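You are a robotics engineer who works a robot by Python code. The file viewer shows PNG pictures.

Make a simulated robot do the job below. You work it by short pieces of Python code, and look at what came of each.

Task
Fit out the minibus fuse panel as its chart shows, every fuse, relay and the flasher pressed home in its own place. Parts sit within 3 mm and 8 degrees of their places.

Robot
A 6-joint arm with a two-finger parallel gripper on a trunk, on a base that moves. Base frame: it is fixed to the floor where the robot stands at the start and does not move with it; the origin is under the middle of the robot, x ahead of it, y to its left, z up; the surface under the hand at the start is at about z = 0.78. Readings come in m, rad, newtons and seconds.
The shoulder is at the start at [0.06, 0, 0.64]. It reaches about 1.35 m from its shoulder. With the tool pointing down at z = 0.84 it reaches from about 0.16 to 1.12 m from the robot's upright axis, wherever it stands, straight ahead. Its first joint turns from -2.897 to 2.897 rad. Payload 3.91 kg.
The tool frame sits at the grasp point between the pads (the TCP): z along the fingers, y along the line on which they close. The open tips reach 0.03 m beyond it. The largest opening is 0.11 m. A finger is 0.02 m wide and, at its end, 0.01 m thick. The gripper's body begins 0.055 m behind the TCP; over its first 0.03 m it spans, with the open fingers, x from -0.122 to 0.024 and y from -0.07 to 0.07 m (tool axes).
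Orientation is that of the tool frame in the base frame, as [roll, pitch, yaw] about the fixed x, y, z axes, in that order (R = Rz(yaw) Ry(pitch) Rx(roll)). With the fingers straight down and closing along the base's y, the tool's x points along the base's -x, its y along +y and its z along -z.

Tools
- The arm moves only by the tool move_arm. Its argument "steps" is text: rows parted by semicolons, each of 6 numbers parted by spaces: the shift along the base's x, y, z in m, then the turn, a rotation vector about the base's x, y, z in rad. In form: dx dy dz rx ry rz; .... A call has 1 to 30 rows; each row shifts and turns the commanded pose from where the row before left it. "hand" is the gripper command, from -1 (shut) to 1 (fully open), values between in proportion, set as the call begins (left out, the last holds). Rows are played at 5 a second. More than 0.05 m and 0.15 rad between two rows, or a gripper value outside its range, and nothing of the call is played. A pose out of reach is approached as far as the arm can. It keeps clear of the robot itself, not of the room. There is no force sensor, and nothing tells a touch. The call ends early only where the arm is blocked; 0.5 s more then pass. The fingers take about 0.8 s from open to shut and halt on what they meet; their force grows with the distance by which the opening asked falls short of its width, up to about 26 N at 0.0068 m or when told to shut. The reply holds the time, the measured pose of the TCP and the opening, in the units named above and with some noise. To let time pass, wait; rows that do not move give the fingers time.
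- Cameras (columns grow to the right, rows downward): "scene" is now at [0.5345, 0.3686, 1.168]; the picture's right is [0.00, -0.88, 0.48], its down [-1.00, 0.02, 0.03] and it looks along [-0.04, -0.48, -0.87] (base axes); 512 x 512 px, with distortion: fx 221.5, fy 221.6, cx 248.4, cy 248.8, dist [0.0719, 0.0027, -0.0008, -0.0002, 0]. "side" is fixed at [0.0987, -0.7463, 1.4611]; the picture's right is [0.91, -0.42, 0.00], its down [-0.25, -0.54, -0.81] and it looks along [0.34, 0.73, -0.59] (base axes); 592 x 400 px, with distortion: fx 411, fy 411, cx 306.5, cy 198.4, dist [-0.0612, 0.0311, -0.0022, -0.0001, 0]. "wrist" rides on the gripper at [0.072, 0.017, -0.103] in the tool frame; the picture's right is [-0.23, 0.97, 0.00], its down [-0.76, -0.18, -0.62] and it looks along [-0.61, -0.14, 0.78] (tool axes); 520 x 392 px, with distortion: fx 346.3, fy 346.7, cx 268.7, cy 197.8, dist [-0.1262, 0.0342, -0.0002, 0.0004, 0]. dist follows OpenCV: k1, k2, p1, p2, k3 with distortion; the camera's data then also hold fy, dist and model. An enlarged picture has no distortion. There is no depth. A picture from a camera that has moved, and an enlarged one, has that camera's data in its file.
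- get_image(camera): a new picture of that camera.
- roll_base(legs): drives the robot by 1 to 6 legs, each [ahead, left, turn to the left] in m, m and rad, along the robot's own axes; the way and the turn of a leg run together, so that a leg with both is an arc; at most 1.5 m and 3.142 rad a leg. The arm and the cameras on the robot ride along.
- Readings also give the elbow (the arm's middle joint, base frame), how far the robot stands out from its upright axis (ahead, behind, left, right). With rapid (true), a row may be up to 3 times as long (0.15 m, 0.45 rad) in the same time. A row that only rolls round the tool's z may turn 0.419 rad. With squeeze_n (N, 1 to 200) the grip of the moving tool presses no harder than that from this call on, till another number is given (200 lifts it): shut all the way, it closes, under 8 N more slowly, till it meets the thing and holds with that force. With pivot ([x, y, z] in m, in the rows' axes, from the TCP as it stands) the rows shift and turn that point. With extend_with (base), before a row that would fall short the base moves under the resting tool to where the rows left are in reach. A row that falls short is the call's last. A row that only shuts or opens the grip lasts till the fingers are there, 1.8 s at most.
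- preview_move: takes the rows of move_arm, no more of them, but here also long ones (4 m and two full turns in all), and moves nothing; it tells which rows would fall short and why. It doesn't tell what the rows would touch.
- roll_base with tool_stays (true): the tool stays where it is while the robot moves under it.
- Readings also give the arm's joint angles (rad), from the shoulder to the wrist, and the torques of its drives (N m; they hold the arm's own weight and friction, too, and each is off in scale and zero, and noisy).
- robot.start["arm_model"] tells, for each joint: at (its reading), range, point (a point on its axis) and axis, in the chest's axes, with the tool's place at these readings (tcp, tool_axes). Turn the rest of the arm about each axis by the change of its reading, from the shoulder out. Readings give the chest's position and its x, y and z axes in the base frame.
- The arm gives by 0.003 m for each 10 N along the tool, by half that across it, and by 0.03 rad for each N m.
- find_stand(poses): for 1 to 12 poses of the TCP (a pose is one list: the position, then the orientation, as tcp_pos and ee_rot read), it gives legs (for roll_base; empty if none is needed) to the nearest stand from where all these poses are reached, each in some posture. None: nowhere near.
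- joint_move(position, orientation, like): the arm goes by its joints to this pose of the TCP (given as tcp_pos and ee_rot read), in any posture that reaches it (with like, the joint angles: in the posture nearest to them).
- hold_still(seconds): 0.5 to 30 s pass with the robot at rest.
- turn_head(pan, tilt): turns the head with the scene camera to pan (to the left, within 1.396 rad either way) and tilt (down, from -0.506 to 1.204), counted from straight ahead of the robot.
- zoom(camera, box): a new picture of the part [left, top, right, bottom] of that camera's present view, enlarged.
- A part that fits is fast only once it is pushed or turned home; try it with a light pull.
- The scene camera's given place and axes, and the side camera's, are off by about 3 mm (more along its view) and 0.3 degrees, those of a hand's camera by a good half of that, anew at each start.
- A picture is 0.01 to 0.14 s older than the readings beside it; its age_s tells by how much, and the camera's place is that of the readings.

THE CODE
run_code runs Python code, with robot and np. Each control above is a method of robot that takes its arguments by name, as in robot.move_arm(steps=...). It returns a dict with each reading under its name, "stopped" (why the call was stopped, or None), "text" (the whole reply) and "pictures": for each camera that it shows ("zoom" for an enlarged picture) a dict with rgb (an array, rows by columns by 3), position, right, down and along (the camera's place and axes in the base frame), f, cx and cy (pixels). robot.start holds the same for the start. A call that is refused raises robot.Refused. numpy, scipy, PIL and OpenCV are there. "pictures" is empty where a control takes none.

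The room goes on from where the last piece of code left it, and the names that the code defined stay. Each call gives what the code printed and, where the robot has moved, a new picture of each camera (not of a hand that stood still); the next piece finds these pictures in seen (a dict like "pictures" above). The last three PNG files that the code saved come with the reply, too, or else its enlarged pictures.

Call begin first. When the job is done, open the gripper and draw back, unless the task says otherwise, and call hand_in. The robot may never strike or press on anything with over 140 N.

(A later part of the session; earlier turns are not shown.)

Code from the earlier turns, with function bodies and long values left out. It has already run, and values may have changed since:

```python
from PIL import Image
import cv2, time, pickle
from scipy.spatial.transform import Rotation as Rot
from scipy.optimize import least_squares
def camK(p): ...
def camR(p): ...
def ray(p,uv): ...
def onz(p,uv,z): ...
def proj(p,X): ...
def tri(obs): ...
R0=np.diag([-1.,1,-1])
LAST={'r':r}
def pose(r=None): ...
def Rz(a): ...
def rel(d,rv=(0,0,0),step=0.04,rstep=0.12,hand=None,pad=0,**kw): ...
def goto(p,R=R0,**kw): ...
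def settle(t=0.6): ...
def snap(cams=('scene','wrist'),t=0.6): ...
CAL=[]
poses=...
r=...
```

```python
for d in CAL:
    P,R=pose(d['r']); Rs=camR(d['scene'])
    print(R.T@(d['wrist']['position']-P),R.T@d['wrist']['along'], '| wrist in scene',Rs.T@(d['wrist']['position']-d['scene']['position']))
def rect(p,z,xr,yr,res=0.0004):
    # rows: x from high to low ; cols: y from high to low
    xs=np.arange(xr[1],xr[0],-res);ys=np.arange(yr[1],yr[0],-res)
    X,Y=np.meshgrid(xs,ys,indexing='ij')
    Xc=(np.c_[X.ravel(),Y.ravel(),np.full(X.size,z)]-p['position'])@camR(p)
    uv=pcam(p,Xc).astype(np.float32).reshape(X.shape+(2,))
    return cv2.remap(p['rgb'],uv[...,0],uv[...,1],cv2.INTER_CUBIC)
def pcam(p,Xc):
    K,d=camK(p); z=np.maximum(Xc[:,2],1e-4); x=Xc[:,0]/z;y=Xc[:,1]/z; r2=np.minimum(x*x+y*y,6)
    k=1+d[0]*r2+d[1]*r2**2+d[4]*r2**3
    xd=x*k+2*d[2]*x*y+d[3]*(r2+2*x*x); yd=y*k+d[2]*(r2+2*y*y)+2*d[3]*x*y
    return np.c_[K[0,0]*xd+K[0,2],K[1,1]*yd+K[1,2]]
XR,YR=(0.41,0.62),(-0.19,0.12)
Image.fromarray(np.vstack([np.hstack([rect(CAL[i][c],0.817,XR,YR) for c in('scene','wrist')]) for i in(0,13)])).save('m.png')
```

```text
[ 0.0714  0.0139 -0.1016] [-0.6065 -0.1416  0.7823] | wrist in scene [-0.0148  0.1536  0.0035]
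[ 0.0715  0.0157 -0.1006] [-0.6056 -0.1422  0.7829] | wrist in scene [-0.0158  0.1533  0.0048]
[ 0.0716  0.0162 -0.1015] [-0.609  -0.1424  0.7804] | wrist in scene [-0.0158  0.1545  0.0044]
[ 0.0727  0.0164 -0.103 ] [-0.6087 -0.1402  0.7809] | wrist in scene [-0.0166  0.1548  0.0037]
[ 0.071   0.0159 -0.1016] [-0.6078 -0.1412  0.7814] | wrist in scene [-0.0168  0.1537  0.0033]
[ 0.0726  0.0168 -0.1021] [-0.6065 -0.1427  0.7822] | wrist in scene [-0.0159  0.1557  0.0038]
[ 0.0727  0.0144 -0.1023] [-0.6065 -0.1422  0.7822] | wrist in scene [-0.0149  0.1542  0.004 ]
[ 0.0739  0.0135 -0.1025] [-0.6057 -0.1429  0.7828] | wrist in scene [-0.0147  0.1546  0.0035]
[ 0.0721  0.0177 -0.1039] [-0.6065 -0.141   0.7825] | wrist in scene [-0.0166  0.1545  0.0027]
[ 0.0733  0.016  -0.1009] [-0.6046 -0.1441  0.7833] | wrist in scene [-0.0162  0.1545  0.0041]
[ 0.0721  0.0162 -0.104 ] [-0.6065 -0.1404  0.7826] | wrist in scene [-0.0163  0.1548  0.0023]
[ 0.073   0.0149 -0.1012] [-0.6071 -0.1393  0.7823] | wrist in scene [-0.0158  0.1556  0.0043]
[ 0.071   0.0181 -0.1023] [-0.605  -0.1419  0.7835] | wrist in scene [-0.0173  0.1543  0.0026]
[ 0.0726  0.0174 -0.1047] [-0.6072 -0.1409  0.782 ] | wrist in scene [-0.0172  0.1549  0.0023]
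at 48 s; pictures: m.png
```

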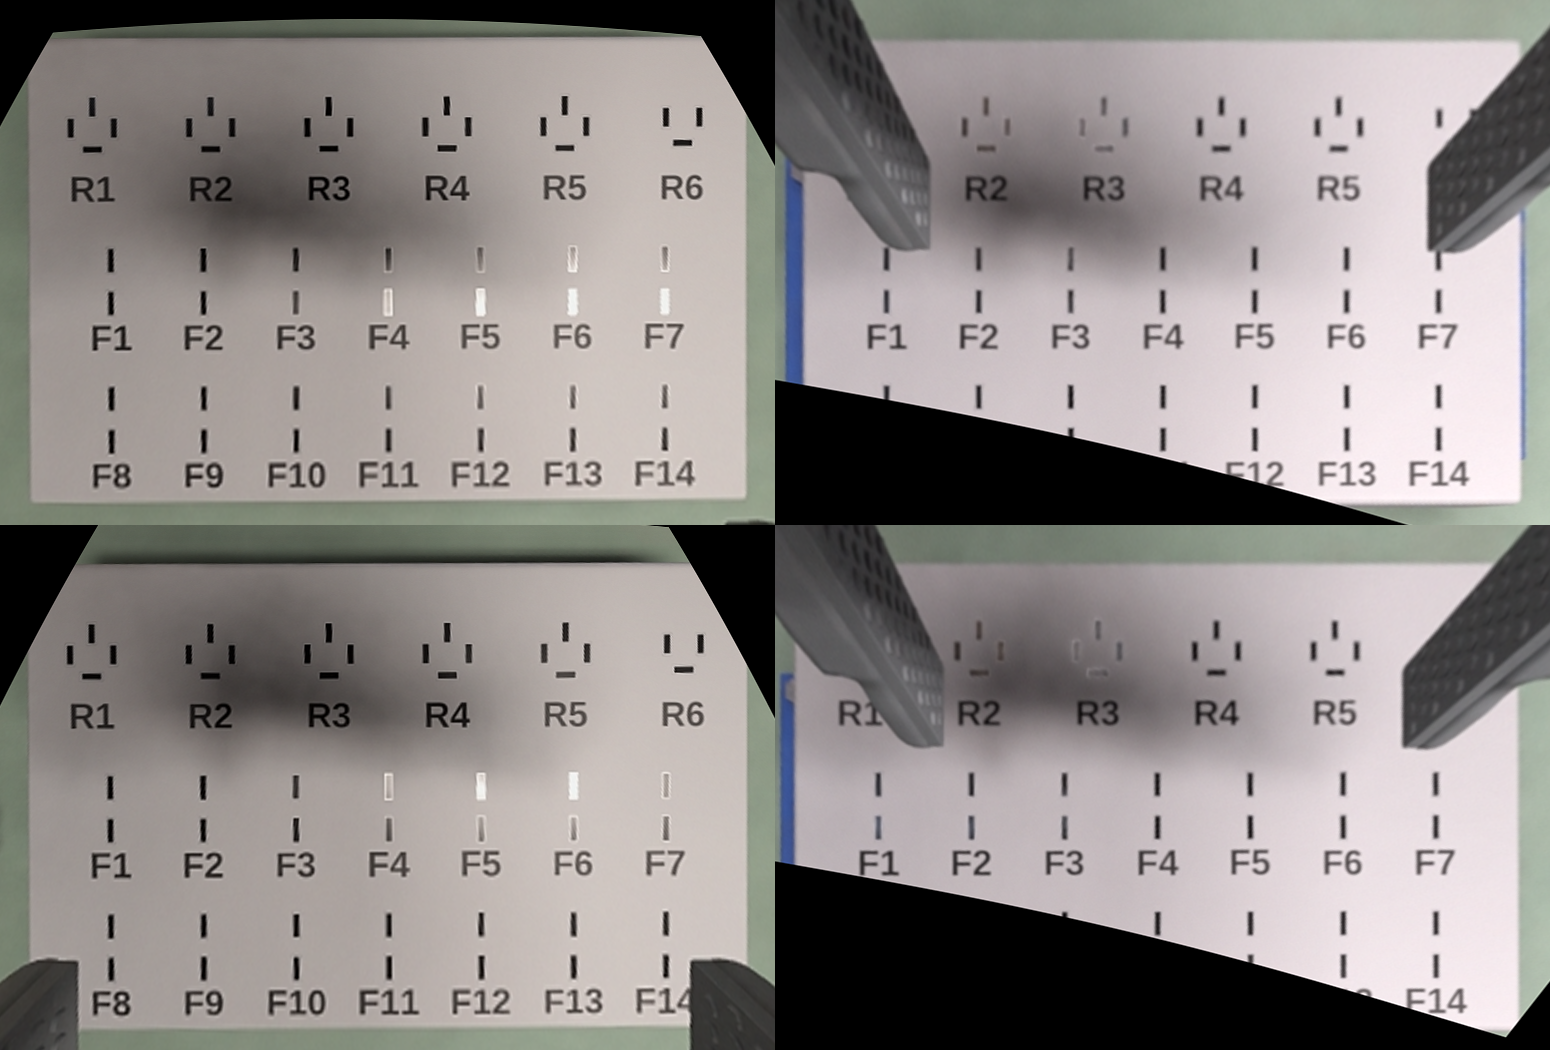

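```python
ZP=0.817
def px2xy(c,r,res=0.0004): return np.array([XR[1]-r*res,YR[1]-c*res])
FEAT={} # name: (xy, kind, size)
for i in range(7):
    c=111+i*92.3
    for nm,r in((f'F{i+1}a',259.5),(f'F{i+1}b',302.5),(f'F{i+8}a',397.5),(f'F{i+8}b',440.5)): FEAT[nm]=[px2xy(c,r),'slot',(0.0096,0.0024)]
    FEAT[f'LF{i+1}']=[px2xy(c,338),'lab',None];FEAT[f'LF{i+8}']=[px2xy(c,475),'lab',None]
for i in range(6):
    c=92+i*118.1
    FEAT[f'LR{i+1}']=[px2xy(c,189),'lab',None]
    if i<5:
        for nm,dc,r,s in(('t',0,106,(0.0079,0.0024)),('l',-21.5,127.5,(0.0079,0.0024)),('r',21.5,127.5,(0.0079,0.0024)),('b',0,148.5,(0.0024,0.0079))): FEAT[f'R{i+1}{nm}']=[px2xy(c+dc,r),'slot',s]
    else:
        for nm,dc,r,s in(('l',-16.7,117,(0.0079,0.0024)),('r',16.7,117,(0.0079,0.0024)),('b',0,143,(0.0024,0.0079))): FEAT[f'R{i+1}{nm}']=[px2xy(c+dc,r),'slot',s]
RES=0.0002
def patch(p,c,hx,hy,z=None,res=RES,gray=True):
    z=ZP if z is None else z
    nx,ny=int(round(hx/res)),int(round(hy/res))
    X,Y=np.meshgrid(c[0]-np.arange(-nx,nx+1)*res,c[1]-np.arange(-ny,ny+1)*res,indexing='ij')
    Xc=(np.c_[X.ravel(),Y.ravel(),np.full(X.size,z)]-p['position'])@camR(p)
    uv=pcam(p,Xc).astype(np.float32).reshape(X.shape+(2,))
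    H,W=p['rgb'].shape[:2]
    ok=(uv[...,0]>0)&(uv[...,0]<W-1)&(uv[...,1]>0)&(uv[...,1]<H-1)&(Xc[:,2].reshape(X.shape)>0.01)
    im=p['rgb'].astype(np.float32)
    if gray: im=im.mean(2)
    return cv2.remap(im,uv[...,0],uv[...,1],cv2.INTER_CUBIC,borderMode=cv2.BORDER_REPLICATE),ok
TPL={}
def slot_tpl(s,m=0.0022,blur=0.0003):
    nx,ny=int(round((s[0]/2+m)/RES)),int(round((s[1]/2+m)/RES))
    from scipy.special import erf
    f=lambda n,w:0.5*(erf((np.arange(-n,n+1)*RES+w/2)/blur/1.414)-erf((np.arange(-n,n+1)*RES-w/2)/blur/1.414))
    return (1-np.outer(f(nx,s[0]),f(ny,s[1]))).astype(np.float32)
for k,(xy,kind,s) in FEAT.items():
    if kind=='slot':TPL[k]=slot_tpl(s)
    else: TPL[k]=patch(CAL[0]['scene'],xy,0.0065,0.0135 if len(k)==4 else 0.0105)[0]
def peak(m):
    i,j=np.unravel_index(np.argmax(m),m.shape)
    if i in(0,m.shape[0]-1) or j in(0,m.shape[1]-1): return None
    di=0.5*(m[i-1,j]-m[i+1,j])/(m[i-1,j]-2*m[i,j]+m[i+1,j]-1e-12); dj=0.5*(m[i,j-1]-m[i,j+1])/(m[i,j-1]-2*m[i,j]+m[i,j+1]-1e-12)
    return i+di-(m.shape[0]-1)/2,j+dj-(m.shape[1]-1)/2,m[i,j]
def detect(p,search=0.005,thr=0.85,names=None):
    out={};H,W=p['rgb'].shape[:2]
    for k in (names or FEAT):
        xy=FEAT[k][0];T=TPL[k]
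        Xc=(np.r_[xy,ZP]-p['position'])@camR(p)
        if Xc[2]<0.02: continue
        u=pcam(p,Xc[None])[0]
        if not(0<u[0]<W and 0<u[1]<H):continue
        hx,hy=(T.shape[0]//2)*RES+search,(T.shape[1]//2)*RES+search
        im,ok=patch(p,xy,hx,hy)
        pk=peak(cv2.matchTemplate(im,T,cv2.TM_CCOEFF_NORMED))
        if pk is None or pk[2]<thr: continue
        i0=int(round(pk[0]+im.shape[0]//2));j0=int(round(pk[1]+im.shape[1]//2))
        if not ok[i0-T.shape[0]//2:i0+T.shape[0]//2+1,j0-T.shape[1]//2:j0+T.shape[1]//2+1].all():continue
        X=np.r_[xy-np.array(pk[:2])*RES,ZP]
        out[k]=pcam(p,((X-p['position'])@camR(p))[None])[0]
    return out
def setpose(p,pos,R):
    q=dict(p);q['position']=np.array(pos);q['right'],q['down'],q['along']=R.T;return q
def pnp(p,det):
    ks=list(det);X=np.array([np.r_[FEAT[k][0],ZP] for k in ks]);U=np.array([det[k] for k in ks]);Rc=camR(p)
    def f(x): return (pcam(p,(X-p['position']-x[:3])@(Rot.from_rotvec(x[3:]).as_matrix()@Rc))-U).ravel()
    s=least_squares(f,np.zeros(6),loss='soft_l1',f_scale=0.3,x_scale=[1e-3]*3+[5e-3]*3)
    return setpose(p,p['position']+s.x[:3],Rot.from_rotvec(s.x[3:]).as_matrix()@Rc),s.x,np.sqrt(np.mean(s.fun**2))
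for d in CAL:
    for c in('scene','wrist'):
        det=detect(d[c]);q,x,e=pnp(d[c],det);det=detect(q,0.0015);q2,x2,e=pnp(q,det)
        d[c+'_det']=det;d[c+'_q']=q2
        print(c,len(det),x+x2,round(e,3))
```

```text
scene 63 [-0.0001  0.0002  0.     -0.001  -0.0002 -0.0011] 0.215
wrist 49 [-0.0013 -0.0001  0.0005 -0.0003 -0.0026  0.0008] 0.253
scene 63 [ 0.0007  0.0003  0.0011 -0.0016 -0.0005 -0.0011] 0.157
wrist 42 [ 0.0001 -0.0009  0.0031  0.0006 -0.0016  0.0004] 0.215
scene 44 [-0.0007  0.0019 -0.0011 -0.0033  0.0034 -0.0013] 0.274
wrist 51 [-0.0007  0.0001  0.0005  0.0012  0.0006  0.0006] 0.21
scene 50 [ 0.0005 -0.0016 -0.0012  0.0012  0.0026 -0.0019] 0.286
wrist 38 [ 0.     -0.0022 -0.0006 -0.0021  0.0006  0.0004] 0.3
scene 33 [-0.0005  0.0002 -0.0018 -0.0012  0.0034 -0.0024] 0.299
wrist 33 [-0.002  -0.0019 -0.0012  0.0002 -0.001   0.0006] 0.278
scene 46 [ 0.0013 -0.0007 -0.0015 -0.0025  0.001  -0.0013] 0.183
wrist 28 [ 0.0011 -0.0021 -0.0021  0.0003 -0.0052 -0.0003] 0.308
scene 41 [ 0.0014  0.0025 -0.0017 -0.0026  0.0033 -0.0006] 0.272
wrist 34 [ 0.0005  0.0021 -0.0006 -0.0023  0.      0.0024] 0.207
scene 56 [ 0.0001  0.0001 -0.0003 -0.0011  0.0017 -0.0006] 0.225
wrist 51 [-0.0001 -0.0005  0.0001  0.0011 -0.0014  0.0014] 0.258
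scene 55 [ 0.      0.0004 -0.0009 -0.0018 -0.0004 -0.0019] 0.266
wrist 48 [-0.0007 -0.0011 -0.0013 -0.0019 -0.0018  0.0008] 0.255
scene 47 [ 0.0004  0.0004 -0.0007 -0.0026  0.0024 -0.0007] 0.224
wrist 56 [ 0.0004 -0.0011  0.0003 -0.0013 -0.0028  0.0008] 0.254
scene 61 [-0.0004  0.0002 -0.0003 -0.0002 -0.0008 -0.0018] 0.192
wrist 43 [-0.001  -0.0015 -0.0016  0.0011 -0.0028  0.0012] 0.253
scene 57 [-0.0006  0.0002 -0.0006 -0.0043 -0.0012 -0.0011] 0.237
wrist 50 [ 0.0005 -0.0012 -0.0002  0.0013 -0.0043 -0.0007] 0.219
scene 61 [ 0.0016 -0.0006 -0.0008  0.0031  0.0018 -0.0016] 0.19
wrist 45 [-0.0002 -0.0004 -0.0009 -0.0026 -0.0002  0.0014] 0.274
scene 64 [ 0.0007  0.0003 -0.0004 -0.0014  0.0004 -0.0013] 0.217
wrist 39 [ 0.0003 -0.0021 -0.0015 -0.0014 -0.0005 -0.0008] 0.242
at 48 s; pictures: none, as the robot has not moved
```

```python
KS=list(FEAT);KI={k:i for i,k in enumerate(KS)}
def rv2R(v):return Rot.from_rotvec(v).as_matrix()
def R2rv(R):return Rot.from_matrix(R).as_rotvec()
M0={}
for c in('scene','wrist'):
    ts=[];Rs=[]
    for d in CAL:
        P,R=pose(d['r']);ts.append(R.T@(d[c]['position']-P));Rs.append(R.T@camR(d[c]))
    M0[c]=(np.mean(ts,0),Rot.from_matrix(Rs).mean().as_matrix())
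def BA(CAL):
    n=len(CAL);nf=len(KS);XY0=np.array([FEAT[k][0] for k in KS]);islab=np.array([FEAT[k][1]=='lab' for k in KS])
    def unpack(x):
        XY=XY0+x[:2*nf].reshape(-1,2);z=ZP+x[2*nf]+islab*x[2*nf+1];o=2*nf+2
        M={c:(M0[c][0]+x[o+6*i:o+6*i+3],rv2R(x[o+6*i+3:o+6*i+6])@M0[c][1]) for i,c in enumerate(('scene','wrist'))};o+=12
        T=[]
        for i,d in enumerate(CAL):
            P,R=pose(d['r']);T.append((P+x[o+6*i:o+6*i+3],rv2R(x[o+6*i+3:o+6*i+6])@R))
        return np.c_[XY,z],M,T
    def f(x,parts=False):
        X,M,T=unpack(x);e=[];e2=[]
        for d,(P,R) in zip(CAL,T):
            for c in M:
                det=d[c+'_det'];idx=[KI[k] for k in det]
                e.append(((pcam(d[c],(X[idx]-P-R@M[c][0])@(R@M[c][1]))-np.array(list(det.values())))/0.15).ravel())
                e2.append(np.r_[(P+R@M0[c][0]-d[c]['position'])/(0.0005 if c=='scene' else 0.0008),R2rv(R@M0[c][1]@camR(d[c]).T)/0.0015])
            P1,R1=pose(d['r']);e2.append(np.r_[(P-P1)/0.0008,R2rv(R@R1.T)/0.0015])
        o=2*nf+2
        e3=np.r_[x[o:o+3]/0.003,x[o+3:o+6]/0.005,x[o+6:o+9]/0.0017,x[o+9:o+12]/0.003,x[:2*nf]/0.01]
        if parts:return e,e2
        return np.concatenate(e+e2+[e3])
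    s=least_squares(f,np.zeros(2*nf+14+6*n),loss='soft_l1',x_scale=1e-3,max_nfev=25)
    return s,unpack(s.x),f(s.x,True)
t0=time.time();s,(X,M,T),(e,e2)=BA(CAL);print(time.time()-t0)
print('rms px',np.sqrt(np.mean(np.concatenate(e)**2))*0.15,'z',X[0,2],s.x[2*len(KS)+1])
for c in M:print(c,M[c][0],M[c][0]-M0[c][0],R2rv(M[c][1]@M0[c][1].T))
E=np.array(e2).reshape(-1,3,6);print(E.mean(0),E.std(0))
for k in KS:
    if FEAT[k][1]=='slot':print(k,np.round(X[KI[k],:2]*1000,2),end=' ; ')
```

```text
118.03216648101807
rms px 0.21518266700690328 z 0.8216851759840244 -0.00015857934623334313
scene [-0.0669  0.001  -0.0385] [ 0.0015  0.0011 -0.0003] [0.0023 0.0039 0.0044]
wrist [ 0.0712  0.0158 -0.1017] [-0.001  -0.0001  0.0006] [ 0.0012 -0.0011  0.0023]
[[ 0.0562 -0.0465 -0.0066 -0.0189  0.0519 -0.0315]
 [-0.1204  0.1373  0.033  -0.0446  0.0251 -0.026 ]
 [ 0.0392  0.0206 -0.0363  0.002  -0.0372  0.0153]] [[0.2874 0.1465 0.3083 0.2677 0.4402 0.3395]
 [0.6618 0.9943 0.997  0.5826 0.5694 0.6653]
 [0.9913 0.8463 0.7854 0.586  0.6925 0.6919]]
F1a [515.11  73.98] ; F1b [498.41  74.01] ; F8a [461.06  74.06] ; F8b [444.39  74.08] ; F2a [515.06  37.95] ; F2b [498.36  37.99] ; F9a [461.01  38.04] ; F9b [444.32  38.07] ; F3a [515.04   1.9 ] ; F3b [498.29   1.95] ; F10a [460.98   2.02] ; F10b [444.27   2.06] ; F4a [514.99 -34.13] ; F4b [498.25 -34.11] ; F11a [460.91 -34.05] ; F11b [444.24 -34.  ] ; F5a [514.95 -70.18] ; F5b [498.23 -70.17] ; F12a [460.88 -70.1 ] ; F12b [444.19 -70.08] ; F6a [ 514.89 -106.23] ; F6b [ 498.18 -106.24] ; F13a [ 460.83 -106.17] ; F13b [ 444.13 -106.14] ; F7a [ 514.88 -142.33] ; F7b [ 498.14 -142.31] ; F14a [ 460.78 -142.22] ; F14b [ 444.12 -142.19] ; R1t [574.93  80.84] ; R1l [566.73  89.23] ; R1r [566.72  72.51] ; R1b [558.38  80.89] ; R2t [574.81  34.81] ; R2l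 [566.65  43.22] ; R2r [566.62  26.44] ; R2b [558.33  34.87] ; R3t [574.81 -11.24] ; R3l [566.66  -2.84] ; R3r [566.63 -19.57] ; R3b [558.28 -11.2 ] ; R4t [574.77 -57.25] ; R4l [566.64 -48.88] ; R4r [566.62 -65.6 ] ; R4b [558.25 -57.23] ; R5t [ 574.75 -103.24] ; R5l [566.56 -94.9 ] ; R5r [ 566.53 -111.61] ; R5b [ 558.21 -103.24] ; R6l [ 570.03 -142.8 ] ; R6r [ 570.03 -155.86] ; R6b [ 559.99 -149.3 ] ;
at 48 s; pictures: none, as the robot has not moved
```

```python
def apply_BA(X,M,T):
    global ZP,MC
    ZP=float(X[0,2]);MC=M
    for k in KS:FEAT[k][0]=X[KI[k],:2].copy()
    for d,(P,R) in zip(CAL,T):
        for c in M:d[c+'_q']=setpose(d[c],P+R@M[c][0],R@M[c][1])
apply_BA(X,M,T)
for k,(xy,kind,s_) in FEAT.items():
    if kind=='slot':TPL[k]=slot_tpl((0.009,0.0023) if k[0]=='F' else ((0.0075,0.0024) if k[-1]!='b' else (0.0024,0.0075)))
    else:
        L=[]
        for d in CAL:
            if k in d['scene_det']:
                a=patch(d['scene_q'],xy,0.0062,0.0128 if len(k)==4 else 0.0098)[0];L.append(a/cv2.GaussianBlur(cv2.dilate(a,np.ones((15,15))),(0,0),8))
        TPL[k]=np.median(L,0).astype(np.float32)
for d in CAL:
    for c in('scene','wrist'): d[c+'_det']=detect(d[c+'_q'],0.0012,0.88)
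from scipy.sparse import lil_matrix
def BA(CAL):
    n=len(CAL);nf=len(KS);XY0=np.array([FEAT[k][0] for k in KS]);islab=np.array([FEAT[k][1]=='lab' for k in KS])
    pre=[(pose(d['r']),{c:([KI[k] for k in d[c+'_det']],np.array(list(d[c+'_det'].values())),camR(d[c])) for c in M0}) for d in CAL]
    def unpack(x):
        XY=XY0+x[:2*nf].reshape(-1,2);z=ZP+x[2*nf]+islab*x[2*nf+1];o=2*nf+2
        M={c:(M0[c][0]+x[o+6*i:o+6*i+3],rv2R(x[o+6*i+3:o+6*i+6])@M0[c][1]) for i,c in enumerate(('scene','wrist'))};o+=12
        T=[(pre[i][0][0]+x[o+6*i:o+6*i+3],rv2R(x[o+6*i+3:o+6*i+6])@pre[i][0][1]) for i in range(n)]
        return np.c_[XY,z],M,T
    def f(x,parts=False):
        X,M,T=unpack(x);e=[];e2=[];b=x[-6:]
        for d,(P,R),((P1,R1),D) in zip(CAL,T,pre):
            for c in M:
                idx,U,Rc=D[c]
                e.append(((pcam(d[c],(X[idx]-P-R@M[c][0])@(R@M[c][1]))-U)/0.15).ravel())
                if c=='scene':e2.append(np.r_[(P+R@(M0[c][0]+b[:3])-d[c]['position'])/0.00012,R2rv(R@rv2R(b[3:])@M0[c][1]@Rc.T)/0.0005])
            e2.append(np.r_[(P-P1)/0.0007,R2rv(R@R1.T)/0.001])
        o=2*nf+2
        e3=np.r_[x[o:o+3]/0.003,x[o+3:o+6]/0.005,x[o+6:o+9]/0.0017,x[o+9:o+12]/0.003,x[:2*nf]/0.01]
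        if parts:return e,e2
        return np.concatenate(e+e2+[e3])
    x=np.zeros(2*nf+14+6*n+6)
    for it in range(4):
        r0=f(x);J=np.array([(f(x+1e-6*np.eye(len(x))[i])-r0)/1e-6 for i in range(len(x))]).T
        w=1/(1+(r0/2)**2)**.5 if it else np.ones(len(r0))
        H=J.T@(J*w[:,None]);x=x-np.linalg.solve(H,J.T@(w*r0))
    return x,unpack(x),f(x,True),np.sqrt(np.diag(np.linalg.inv(H)))
t0=time.time();x,(X,M,T),(e,e2),sg=BA(CAL);print(time.time()-t0)
print('rms px',np.sqrt(np.mean(np.concatenate(e)**2))*0.15,'z',X[0,2],x[2*len(KS)+1],x[-6:],sg[2*len(KS):2*len(KS)+14])
for c in M:print(c,M[c][0],M[c][0]-M0[c][0],R2rv(M[c][1]@M0[c][1].T))
E=np.array(e2).reshape(-1,2,6);print(E.mean(0),E.std(0))
apply_BA(X,M,T)
MREP=(M0['scene'][0]+x[-6:-3],rv2R(x[-3:])@M0['scene'][1])
for k in KS:
    if FEAT[k][1]=='slot':print(k,np.round(X[KI[k],:2]*1000,2),end=' ; ')
```

```text
10.786951065063477
rms px 0.2069238246533218 z 0.8218133085727345 -0.0001554952022211865 [-0.     -0.      0.     -0.0001  0.     -0.    ] [0.0003 0.     0.0002 0.0002 0.0003 0.0003 0.0003 0.0007 0.0002 0.0002 0.0003 0.0003 0.0003 0.0007]
scene [-0.0666  0.0013 -0.0386] [ 0.0018  0.0014 -0.0003] [0.0024 0.0038 0.0037]
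wrist [ 0.0714  0.0161 -0.1017] [-0.0009  0.0002  0.0006] [ 0.0014 -0.0009  0.0018]
[[-0.0051 -0.0083 -0.0536 -0.0031  0.2293  0.0032]
 [-0.042   0.0953 -0.0195 -0.0386 -0.0452  0.055 ]] [[0.4975 0.3869 0.8936 0.7001 0.8238 1.0102]
 [1.0953 0.9837 0.896  0.8865 1.0365 1.0701]]
F1a [514.75  74.21] ; F1b [498.06  74.24] ; F8a [460.74  74.26] ; F8b [444.08  74.27] ; F2a [514.72  38.23] ; F2b [498.03  38.25] ; F9a [460.71  38.28] ; F9b [444.04  38.29] ; F3a [514.72   2.2 ] ; F3b [497.97   2.24] ; F10a [460.69   2.28] ; F10b [443.99   2.32] ; F4a [514.69 -33.81] ; F4b [497.96 -33.79] ; F11a [460.64 -33.76] ; F11b [444.   -33.71] ; F5a [514.67 -69.83] ; F5b [497.97 -69.84] ; F12a [460.65 -69.8 ] ; F12b [443.96 -69.77] ; F6a [ 514.64 -105.86] ; F6b [ 497.94 -105.89] ; F13a [ 460.61 -105.83] ; F13b [ 443.91 -105.82] ; F7a [ 514.66 -141.95] ; F7b [ 497.92 -141.95] ; F14a [ 460.59 -141.87] ; F14b [ 443.92 -141.85] ; R1t [574.51  81.12] ; R1l [566.31  89.49] ; R1r [566.31  72.79] ; R1b [557.97  81.15] ; R2t [574.43  35.12] ; R2l [566.26  43.51] ; R2r [566.26  26.75] ; R2b [557.96  35.17] ; R3t [574.47 -10.89] ; R3l [566.32  -2.5 ] ; R3r [566.29 -19.23] ; R3b [557.95 -10.87] ; R4t [574.46 -56.86] ; R4l [566.31 -48.51] ; R4r [566.3  -65.23] ; R4b [557.95 -56.86] ; R5t [ 574.46 -102.83] ; R5l [566.27 -94.5 ] ; R5r [ 566.26 -111.2 ] ; R5b [ 557.94 -102.86] ; R6l [ 569.76 -142.37] ; R6r [ 569.77 -155.42] ; R6b [ 559.72 -148.88] ;
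at 48 s; pictures: none, as the robot has not moved
```

```python
def tool_from(p):
    R=camR(p)@MREP[1].T;return p['position']-R@MREP[0],R
def fix(p,c,T): return setpose(p,T[0]+T[1]@MC[c][0],T[1]@MC[c][1])
CUR={}
def look(t=0.6,wrist=True):
    if t: r=settle(t)
    p=robot.get_image(camera='scene')['pictures']['scene'];T=tool_from(p)
    d={'T':T,'r':{k:v for k,v in LAST['r'].items() if k not in('pictures','text')},'scene':fix(p,'scene',T)}
    if wrist:d['wrist']=fix(robot.get_image(camera='wrist')['pictures']['wrist'],'wrist',T)
    CUR.clear();CUR.update(d);return d
def zoomat(c,X,half,d=None):
    d=d or CUR;p=d[c];u=proj(p,X)[0];H,W=p['rgb'].shape[:2];hx=half;hy=half*H/W
    u=np.clip(u,[hx,hy],[W-hx,H-hy])
    z=robot.zoom(camera=c,box=[int(round(v)) for v in(u[0]-hx,u[1]-hy,u[0]+hx,u[1]+hy)])['pictures']['zoom']
    return fix(z,c,d['T'])
def tw(x,d=None):
    T=(d or CUR)['T'];return T[0]+np.array(x)@T[1].T
def save(name,*ims,scale=1):
    ims=[i['rgb'] if isinstance(i,dict) else i for i in ims];h=max(i.shape[0] for i in ims)
    a=np.hstack([np.pad(i,((0,h-i.shape[0]),(0,0),(0,0))) for i in ims]).astype(np.uint8)
    if scale!=1:a=cv2.resize(a,None,fx=scale,fy=scale,interpolation=cv2.INTER_CUBIC)
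    Image.fromarray(a).save(name)
def hand_for(w): return float(np.clip(w/0.11*2-1,-1,1))
r=goto([0.47,0.29,0.93],hand=hand_for(0.022));d=look(1.0);print(d['T'],d['r']['opening'])
RK=[d]
a=zoomat('scene',tw([0,0,0.03]),64);b=zoomat('wrist',tw([0,0,0.03]),65)
def mark(p,X,col=(255,0,0),r=1):
    im=p['rgb'].copy()
    for u in proj(p,X):cv2.circle(im,(int(round(u[0]*16)),int(round(u[1]*16))),r*16,col,-1,cv2.LINE_AA,4)
    return im
w=d['r']['opening']/2
pts=tw([[sx*0.01,sy*(w+t),0.03] for sx in(-1,1) for sy in(-1,1) for t in (0,0.01)])
save('a.png',mark(a,pts,r=2),mark(b,pts,r=2),scale=1.5)
print({k:v for k,v in a.items() if k!='rgb'})
```

```text
(array([0.4687, 0.2922, 0.9312]), array([[-1.    , -0.0005,  0.003 ],
       [-0.0005,  1.    , -0.0049],
       [-0.003 , -0.0049, -1.    ]])) 0.0222
{'position': array([0.5352, 0.2938, 0.9699]), 'right': array([-0.0032, -1.    ,  0.0073]), 'down': array([-0.9   ,  0.006 ,  0.4358]), 'along': array([-0.4358, -0.0051, -0.9   ]), 'f': 891.4, 'cx': 241.7, 'cy': -31.7, 'age_s': 0.025}
at 52 s; pictures: scene, wrist, side, a.png
```

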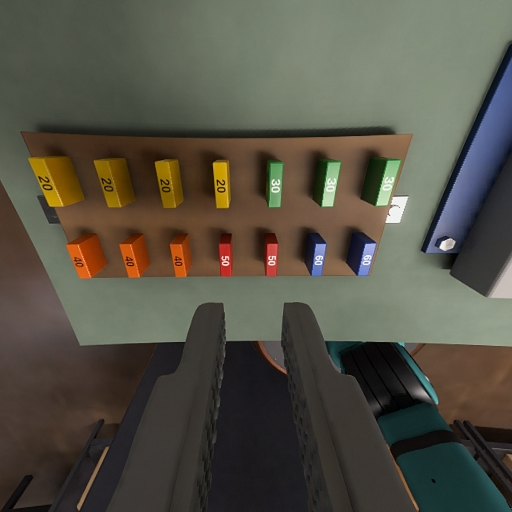

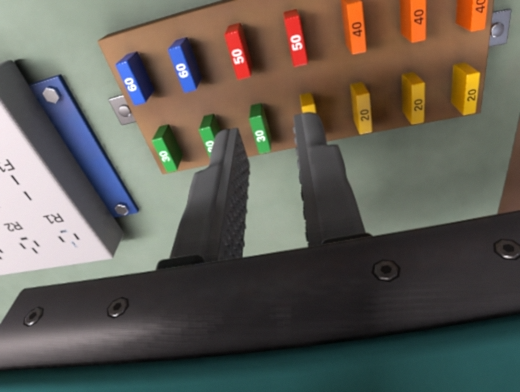

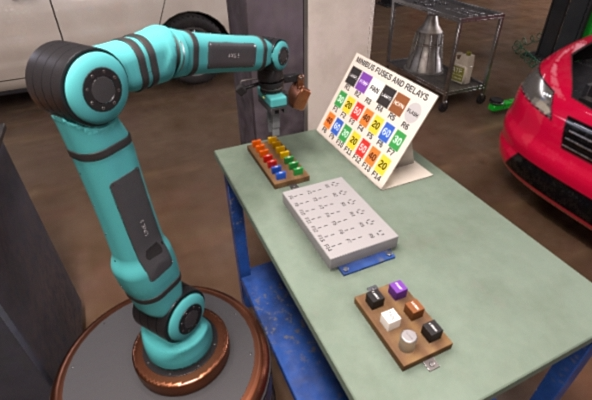

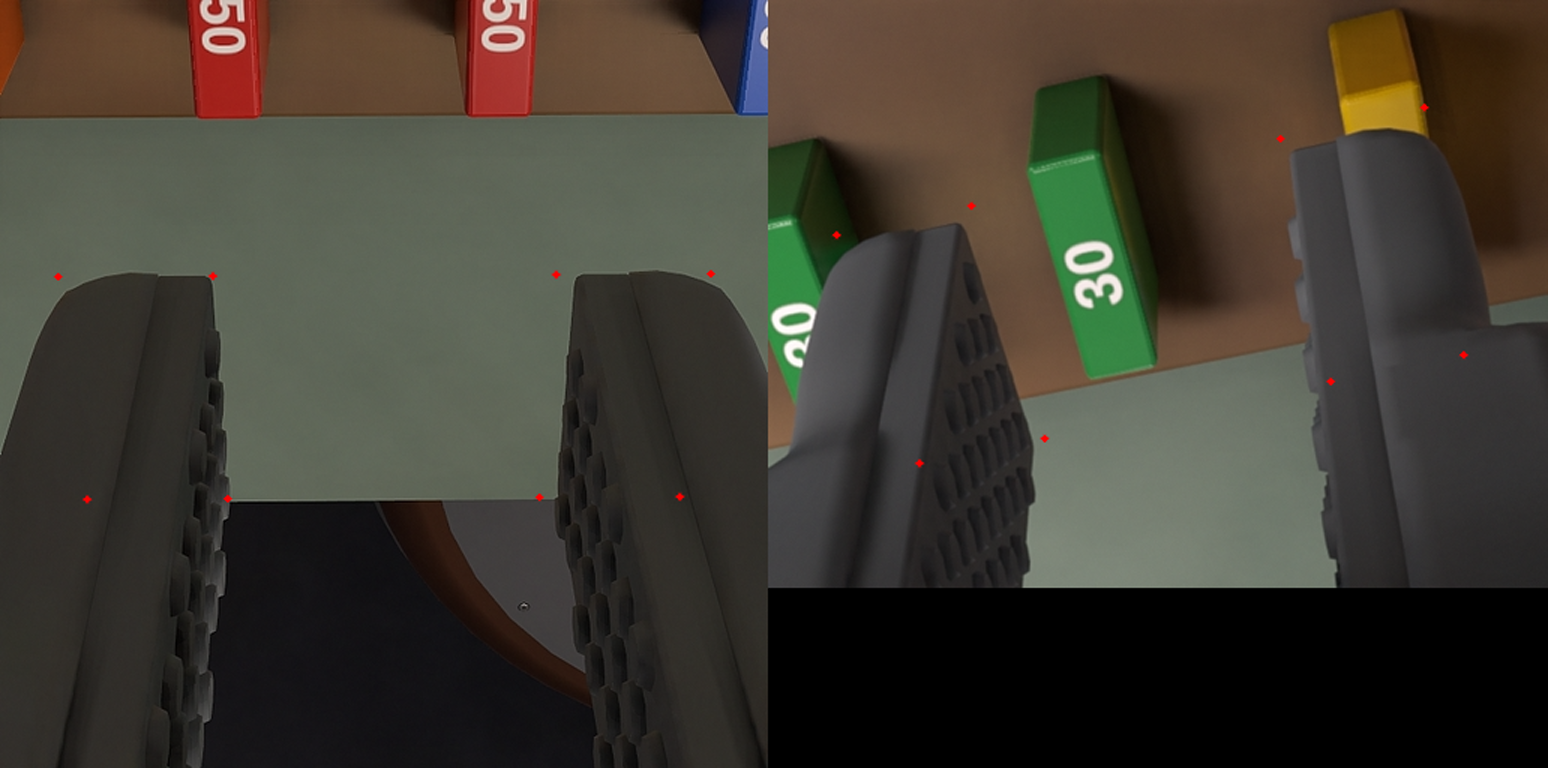

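```python
for p in ([0.44,0.24,0.91],[0.44,0.35,0.91]):
    goto(p);RK.append(look(1.0))
for z in (0.824,):
    save('a.png',np.vstack([np.hstack([rect(d[c],z,(0.42,0.54),(0.17,0.43),0.00033) for c in('scene','wrist')]) for d in RK]))
```

```text
at 56 s; pictures: scene, wrist, side, a.png
```

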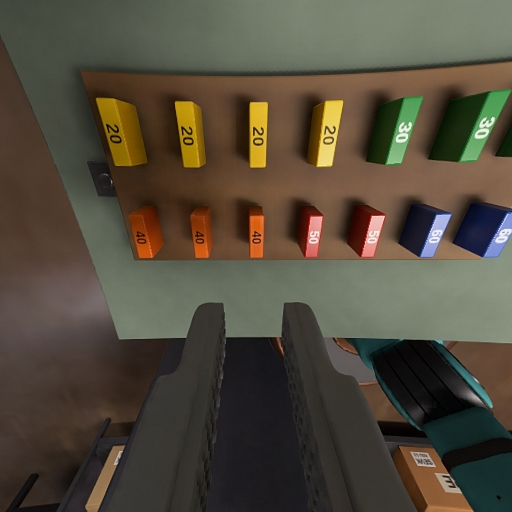

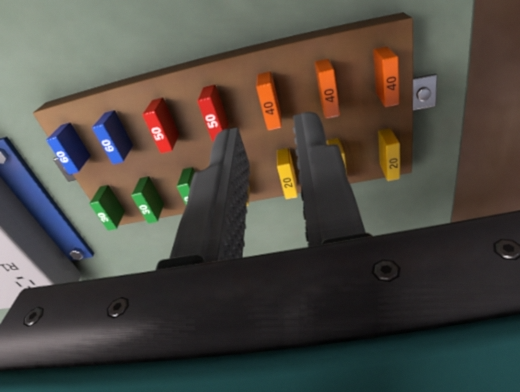

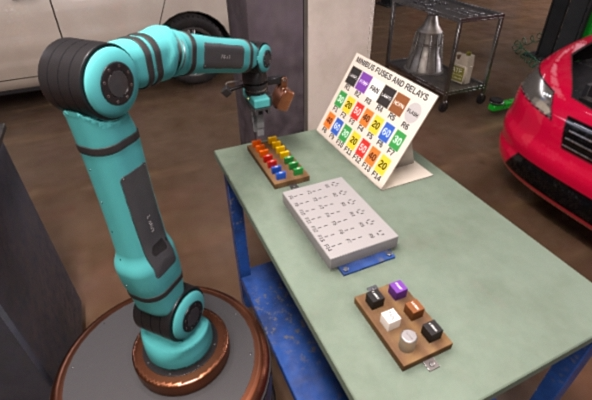

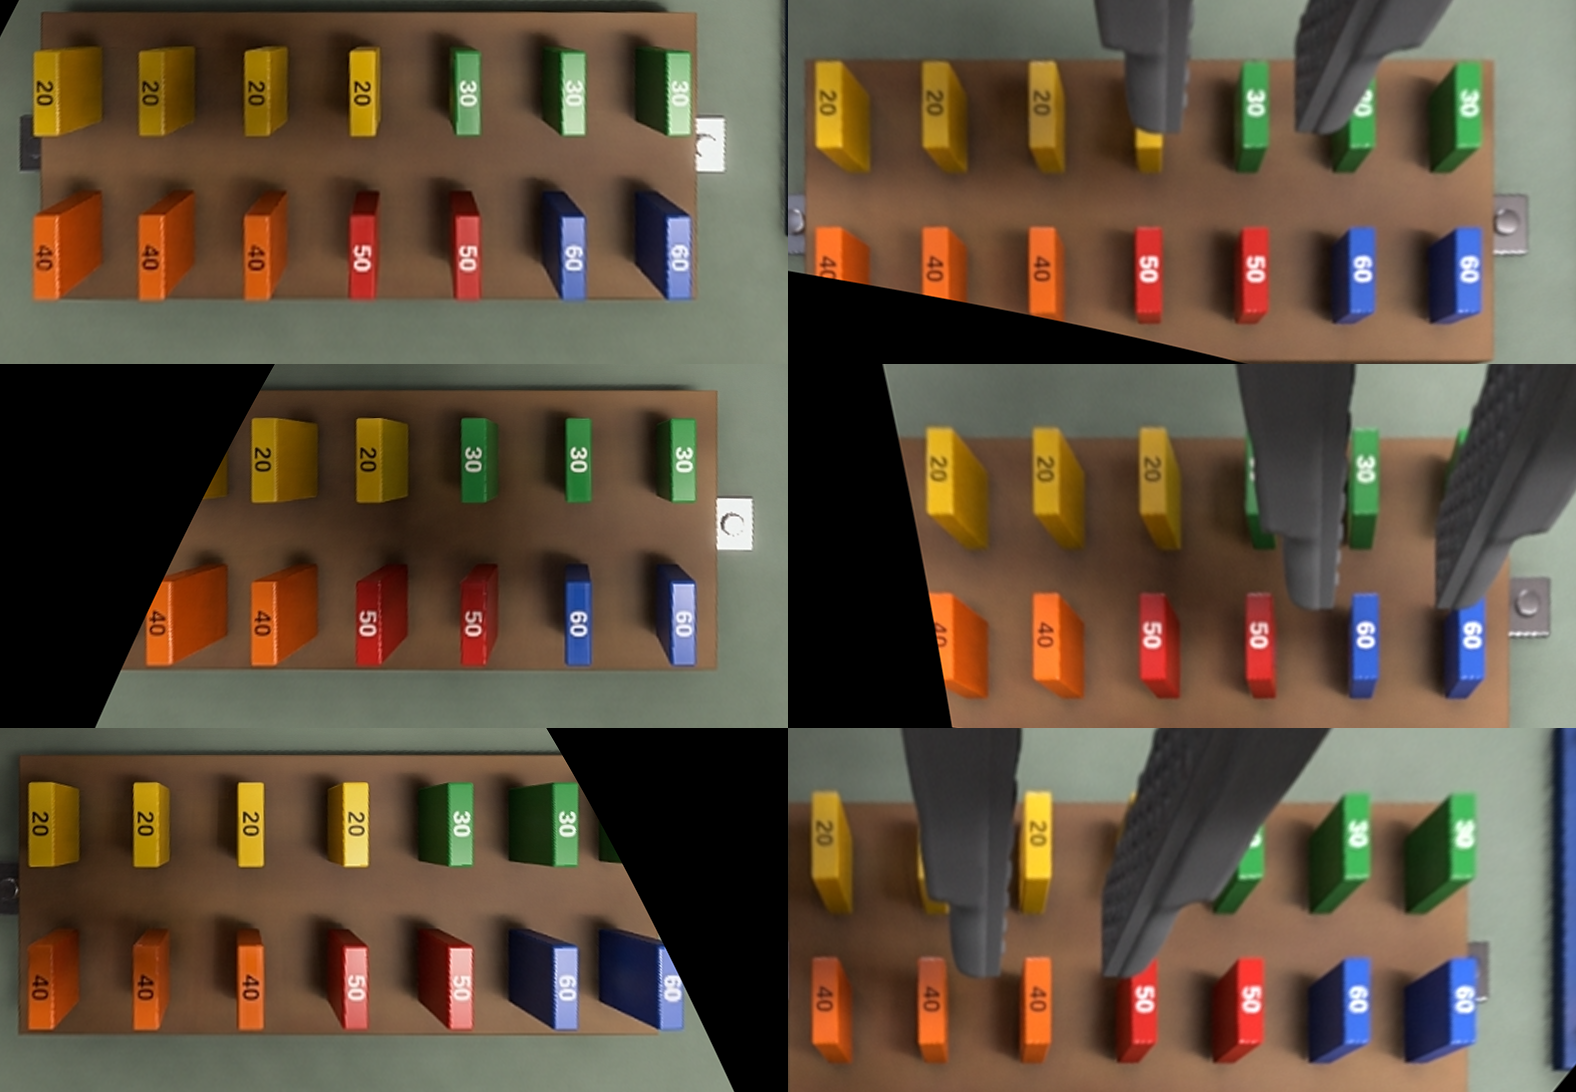

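```python
def ncc(a,b):
    a=a-a.mean();b=b-b.mean();return float((a*b).sum()/np.sqrt((a*a).sum()*(b*b).sum()+1e-9))
for (d,c) in((RK[0],(0.453,0.311)),(RK[0],(0.453,0.276)),(RK[0],(0.507,0.276)),(RK[1],(0.453,0.24)),(RK[1],(0.453,0.206)),(RK[2],(0.453,0.3465))):
    zs=np.arange(0.818,0.832,0.0002);sc_=[ncc(patch(d['scene'],c,0.007,0.003,z)[0],patch(d['wrist'],c,0.007,0.003,z)[0]) for z in zs]
    print(c,zs[np.argmax(sc_)],max(sc_))
```

```text
(0.453, 0.311) 0.8195999999999998 0.9495604038238525
(0.453, 0.276) 0.8195999999999998 0.9527647495269775
(0.507, 0.276) 0.8195999999999998 0.8978652358055115
(0.453, 0.24) 0.8195999999999998 0.9443622827529907
(0.453, 0.206) 0.8195999999999998 0.9313730001449585
(0.453, 0.3465) 0.8195999999999998 0.9223135709762573
at 56 s; pictures: none, as the robot has not moved
```

```python
from scipy.ndimage import map_coordinates, gaussian_filter1d
def finger_boxes(d,margin=0.0012):
    w=d['r']['opening']/2;B=[]
    for s in(-1,1):
        B.append((np.array([0,s*(w+0.005),0.0]),np.array([0.0105,0.005,0.03])+margin))
        B.append((np.array([0,s*(w+0.009),-0.025]),np.array([0.0105,0.009,0.036])+margin))
    B.append((np.array([0,0,-0.07]),np.array([0.026,0.08,0.018])))
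    P,R=d['T'];return [(P+R@c,R,h) for c,h in B]
def hits(o,X,boxes,beyond=False):
    m=np.zeros(len(X),bool)
    for c,R,h in boxes:
        a=(o-c)@R;v=(X-o)@R;v=np.where(abs(v)<1e-12,1e-12,v)
        t1=(-h-a)/v;t2=(h-a)/v;tn=np.minimum(t1,t2).max(1);tf=np.maximum(t1,t2).min(1)
        m|=(tn<tf)&(tf>0)&((tn<1)|beyond)
    return m
def pj(p,X):return pcam(p,(np.reshape(X,(-1,3))-p['position'])@camR(p))
def box_samples(c,R,h,rad,o,step=0.001,skip=(),crease=False):
    # silhouette points (local coords) and edge directions of a rounded box seen from o
    ol=(o-c)@R;hi=h-rad;P=[];D=[];N=[]
    for ax in range(3):
        a,b=[i for i in range(3) if i!=ax]
        for sa in(-1,1):
            for sb in(-1,1):
                if (a,sa) in skip or (b,sb) in skip: continue
                va=ol[a]*sa>hi[a];vb=ol[b]*sb>hi[b]
                if va==vb and not(va and crease):continue
                L=hi[ax]-0.0006
                if L<=0:continue
                for t in np.linspace(-L,L,max(2,int(2*L/step)+1)):
                    q=np.zeros(3);q[a]=sa*hi[a];q[b]=sb*hi[b];q[ax]=t;e=np.eye(3)[ax]
                    out=np.zeros(3);out[a]=sa;out[b]=sb
                    n=np.cross(e,q-ol);n/=np.linalg.norm(n)
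                    if n@out<0:n=-n
                    P.append(q+rad*(n if va!=vb else out/2**.5));D.append(e);N.append(n)
    return np.array(P).reshape(-1,3),np.array(D).reshape(-1,3),np.array(N).reshape(-1,3)
def edge_search(p,X,D,N,sr,mingrad=4):
    u=pj(p,X);t=pj(p,X+D*1e-4)-u;t/=np.linalg.norm(t,axis=1,keepdims=True)+1e-12
    n=np.c_[-t[:,1],t[:,0]];g=((pj(p,X+N*1e-4)-u)*n).sum(1)/1e-4;n*=np.sign(g)[:,None];g=abs(g) # px per m
    s=np.linspace(-1,1,41);S=s[None]*np.maximum(sr*g,2.0)[:,None]
    im=p.setdefault('_f',cv2.GaussianBlur(p['rgb'].astype(np.float32),(0,0),0.7))
    def samp(off):
        V=0
        for k in(-1,0,1):
            pts=(u[:,None]+n[:,None]*(S+off)[...,None]+t[:,None]*k*1.0).astype(np.float32)
            V=V+cv2.remap(im,pts[...,0],pts[...,1],cv2.INTER_CUBIC,borderMode=cv2.BORDER_REPLICATE)/3
        return V
    G=np.linalg.norm(samp(0.7)-samp(-0.7),axis=2);Gw=G*(1-0.35*s[None]**2)
    i=np.clip(Gw.argmax(1),1,39);ar=np.arange(len(i));a,b,c=G[ar,i-1],G[ar,i],G[ar,i+1]
    di=np.clip(0.5*(a-c)/np.minimum(a-2*b+c,-1e-6),-1,1);off=S[ar,i]+di*(S[:,1]-S[:,0])
    H,W=im.shape[:2]
    ok=(b>mingrad)&(i>1)&(i<39)&(u[:,0]>4)&(u[:,0]<W-5)&(u[:,1]>4)&(u[:,1]<H-5)
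    return u+n*off[:,None],n,g,ok
def fit_model(views,sampler,c,R,dof=(0,1,5),srs=(0.002,0.001,0.0005),prior=(0.003,)*3+(0.05,)*3,dbg=None):
    # views: list of (pic, occluders); sampler(c,R,o,pic)-> local P,D,N
    c0,R0_=np.array(c,float),R;x=np.zeros(6);dof=list(dof)
    for sr in srs:
        c,R=c0+x[:3],rv2R(x[3:])@R0_;O=[]
        for p,occ in views:
            P,D,N=sampler(c,R,p['position'])
            if not len(P):continue
            X=c+P@R.T;m=~hits(p['position'],X,occ)&(((X-p['position'])@p['along'])>0.01)
            if m.sum()<2:continue
            U,n,g,ok=edge_search(p,X[m],D[m]@R.T,N[m]@R.T,sr);O.append((p,P[m][ok],U[ok],n[ok],g[ok]))
        def f(y):
            xx=x.copy();xx[dof]=y;RR=rv2R(xx[3:])@R0_
            return np.concatenate([((pj(p,c0+xx[:3]+P@RR.T)-U)*n).sum(1)/np.maximum(g*0.0001,0.3) for p,P,U,n,g in O if len(P)]+[y/np.array(prior)[dof]])
        s=least_squares(f,x[dof],loss='cauchy',f_scale=max(1,sr/0.0005),x_scale=np.array([1e-4]*3+[1e-2]*3)[dof]);x[dof]=s.x
    c,R=c0+x[:3],rv2R(x[3:])@R0_;res=s.fun[:-len(dof)]
    if dbg is not None:
        for p,P,U,n,g in O:
            im=p['rgb'].copy()
            for u in U:cv2.circle(im,(int(u[0]*16+.5),int(u[1]*16+.5)),24,(0,255,255),-1,cv2.LINE_AA,4)
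            for u in (pj(p,c+P@R.T) if len(P) else []):cv2.circle(im,(int(u[0]*16+.5),int(u[1]*16+.5)),14,(255,0,255),-1,cv2.LINE_AA,4)
            dbg.append(im)
    return c,R,dict(n=len(res),inl=round(float((abs(res)<2).mean()),2),med=round(float(np.median(abs(res))),2))
FH=np.array([0.0146,0.00445,0.0108]);FRAD=0.0006
def fuse_body(c,R,o):return box_samples(c,R,FH,FRAD,o,skip=((2,-1),))
RACK={}
cols=[[20,20,20,20,30,30,30],[40,40,40,50,50,60,60]]
for j,x0 in enumerate((0.5075,0.4535)):
    for i in range(7):
        views=[(d[c],finger_boxes(d)) for d in RK for c in('scene','wrist')]
        c,R,inf=fit_model(views,fuse_body,[x0,0.4165-0.0355*i,0.8196-FH[2]],np.eye(3),dof=(0,1,2,5),srs=(0.003,0.0015,0.0008,0.0005))
        RACK[(j,i)]=dict(amp=cols[j][i],c=c,yaw=R2rv(R)[2]);print(j,i,cols[j][i],c,R2rv(R)[2].round(3),inf)
```

```text
0 0 20 [0.5084 0.4193 0.8082] 0.01 {'n': 303, 'inl': 0.95, 'med': 0.51}
0 1 20 [0.5084 0.3833 0.8082] 0.018 {'n': 310, 'inl': 0.94, 'med': 0.74}
0 2 20 [0.5083 0.3471 0.8083] 0.004 {'n': 438, 'inl': 0.96, 'med': 0.68}
0 3 20 [0.5083 0.3111 0.8082] 0.007 {'n': 348, 'inl': 0.92, 'med': 0.62}
0 4 30 [0.5083 0.2752 0.8079] -0.005 {'n': 293, 'inl': 0.77, 'med': 0.93}
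0 5 30 [0.5084 0.239  0.8076] -0.017 {'n': 375, 'inl': 0.78, 'med': 1.04}
0 6 30 [0.5084 0.2029 0.8072] -0.024 {'n': 306, 'inl': 0.81, 'med': 0.83}
1 0 40 [0.4523 0.4193 0.8081] 0.006 {'n': 262, 'inl': 0.98, 'med': 0.78}
1 1 40 [0.4522 0.3832 0.8083] 0.006 {'n': 351, 'inl': 0.91, 'med': 0.8}
1 2 40 [0.4523 0.3472 0.8083] 0.004 {'n': 423, 'inl': 0.86, 'med': 0.92}
1 3 50 [0.4525 0.3112 0.808 ] -0.001 {'n': 433, 'inl': 0.75, 'med': 1.12}
1 4 50 [0.4524 0.2752 0.8079] 0.003 {'n': 430, 'inl': 0.75, 'med': 1.08}
1 5 60 [0.4524 0.2391 0.808 ] -0.012 {'n': 460, 'inl': 0.82, 'med': 1.07}
1 6 60 [0.4524 0.2033 0.808 ] 0.02 {'n': 389, 'inl': 0.75, 'med': 0.84}
at 56 s; pictures: none, as the robot has not moved
```

```python
for (j,i),f_ in RACK.items(): f_['c']=np.array([(0.5083,0.4524)[j],0.4192-0.036*i,0.8196-FH[2]])
def now(t=0.5):
    r=settle(t) if t else None
    p=robot.get_image(camera='scene')['pictures']['scene'];return tool_from(p)
def err(p,R,T):return np.r_[np.array(p)-T[0],R2rv(R@T[1].T)]
tgt=np.array([0.5083,0.2032,0.875])
goto(tgt+[0,0,0.02]);goto(tgt)
for k in range(8):
    T=now(0);e0=err(tgt,R0,T)
    T=now(0.6);e=err(tgt,R0,T);print(np.round(e0*1000,2),np.round(e*1000,2),LAST['r']['t'])
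    rel(e[:3],e[3:])
```

```text
[ 0.75 -0.28 -0.97  1.23  0.04 -1.89] [ 0.65 -0.28 -0.67  1.14  0.13 -1.82] 59.3
[-0.21  0.16  0.36  1.62 -0.97  6.54] [-0.22  0.24  0.47  1.71 -0.86  6.89] 60.4
[-0.09 -0.13 -0.28  2.21 -1.53 -0.59] [-0.08 -0.24 -0.4   2.25 -1.75 -1.82] 61.5
[-0.6   0.2   0.51 -4.36  4.15 -1.72] [-0.45 -0.24  0.51 -2.88  2.68 -1.85] 62.9
[ 0.65  0.46 -0.48 -2.95  2.81 -1.78] [ 0.65  0.46 -0.49 -2.9   2.68 -1.78] 64.1
[-0.09  0.2  -0.2   4.51  1.02  4.67] [-0.08  0.3  -0.21  4.16  0.93  4.48] 65.6
[-0.33 -0.35  0.1  -2.18 -0.41 -2.74] [-0.32 -0.55  0.07 -0.77 -0.77 -1.91] 67.1
[-0.21 -0.45 -0.03 -0.77 -0.86 -1.91] [-0.02  0.34 -0.43 -0.87 -0.77 -1.84] 68.0
at 68 s; pictures: scene, wrist, side
```

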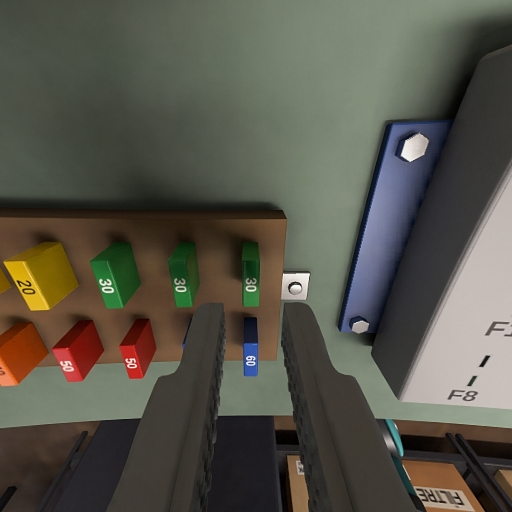

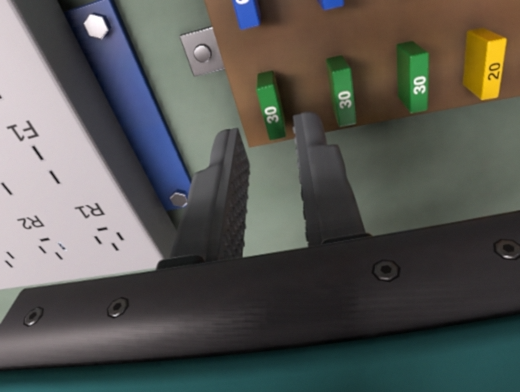

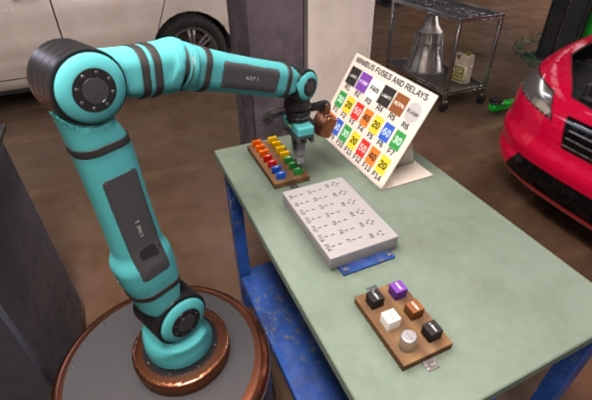

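```python
def servo(p,R=R0,pt=(0,0,0.03),tol=0.0004,rtol=0.006,ztol=0.0008,n=8,gain=0.65,verbose=False):
    # bring tool to pose (p,R); position error judged at tool point pt
    pt=np.array(pt,float)
    for k in range(n+1):
        T=now(0.5);ep=(np.array(p)+R@pt)-(T[0]+T[1]@pt);er=R2rv(R@T[1].T)
        if verbose:print('  servo',np.round(ep*1000,2),np.round(er*1000,1))
        if (max(abs(ep[:2]))<tol and abs(ep[2])<ztol and max(abs(er))<rtol) or k==n:break
        g=1.0 if np.linalg.norm(ep)>0.002 else gain
        dr=er*(1.0 if np.linalg.norm(er)>0.015 else 0.4)
        rel(ep*g-np.cross(dr,T[1]@pt),dr)
    return T,ep,er,k
def moveto(p,R=R0,**kw):
    T=now(0);return rel(np.array(p)-T[0],R2rv(R@T[1].T),**kw)
GD=0.014
f_=RACK[(0,6)];g=np.r_[f_['c'][:2],0.8196-GD+0.03]
moveto(g+[0,0,0.018],step=0.01);print(servo(g+[0,0,0.018])[1:])
rel([0,0,-0.018],step=0.005);print(servo(g)[1:])
d=look();a=zoomat('scene',tw([0,0,0.028]),64);b=zoomat('wrist',tw([0,0,0.028]),65);save('a.png',a,b,scale=1.4)
```

```text
(array([0.0001, 0.    , 0.0005]), array([ 0.0003, -0.0024, -0.002 ]), 2)
(array([ 0.0001, -0.0004, -0.    ]), array([ 0.0003, -0.0024, -0.002 ]), 0)
at 74 s; pictures: scene, wrist, side, a.png
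```

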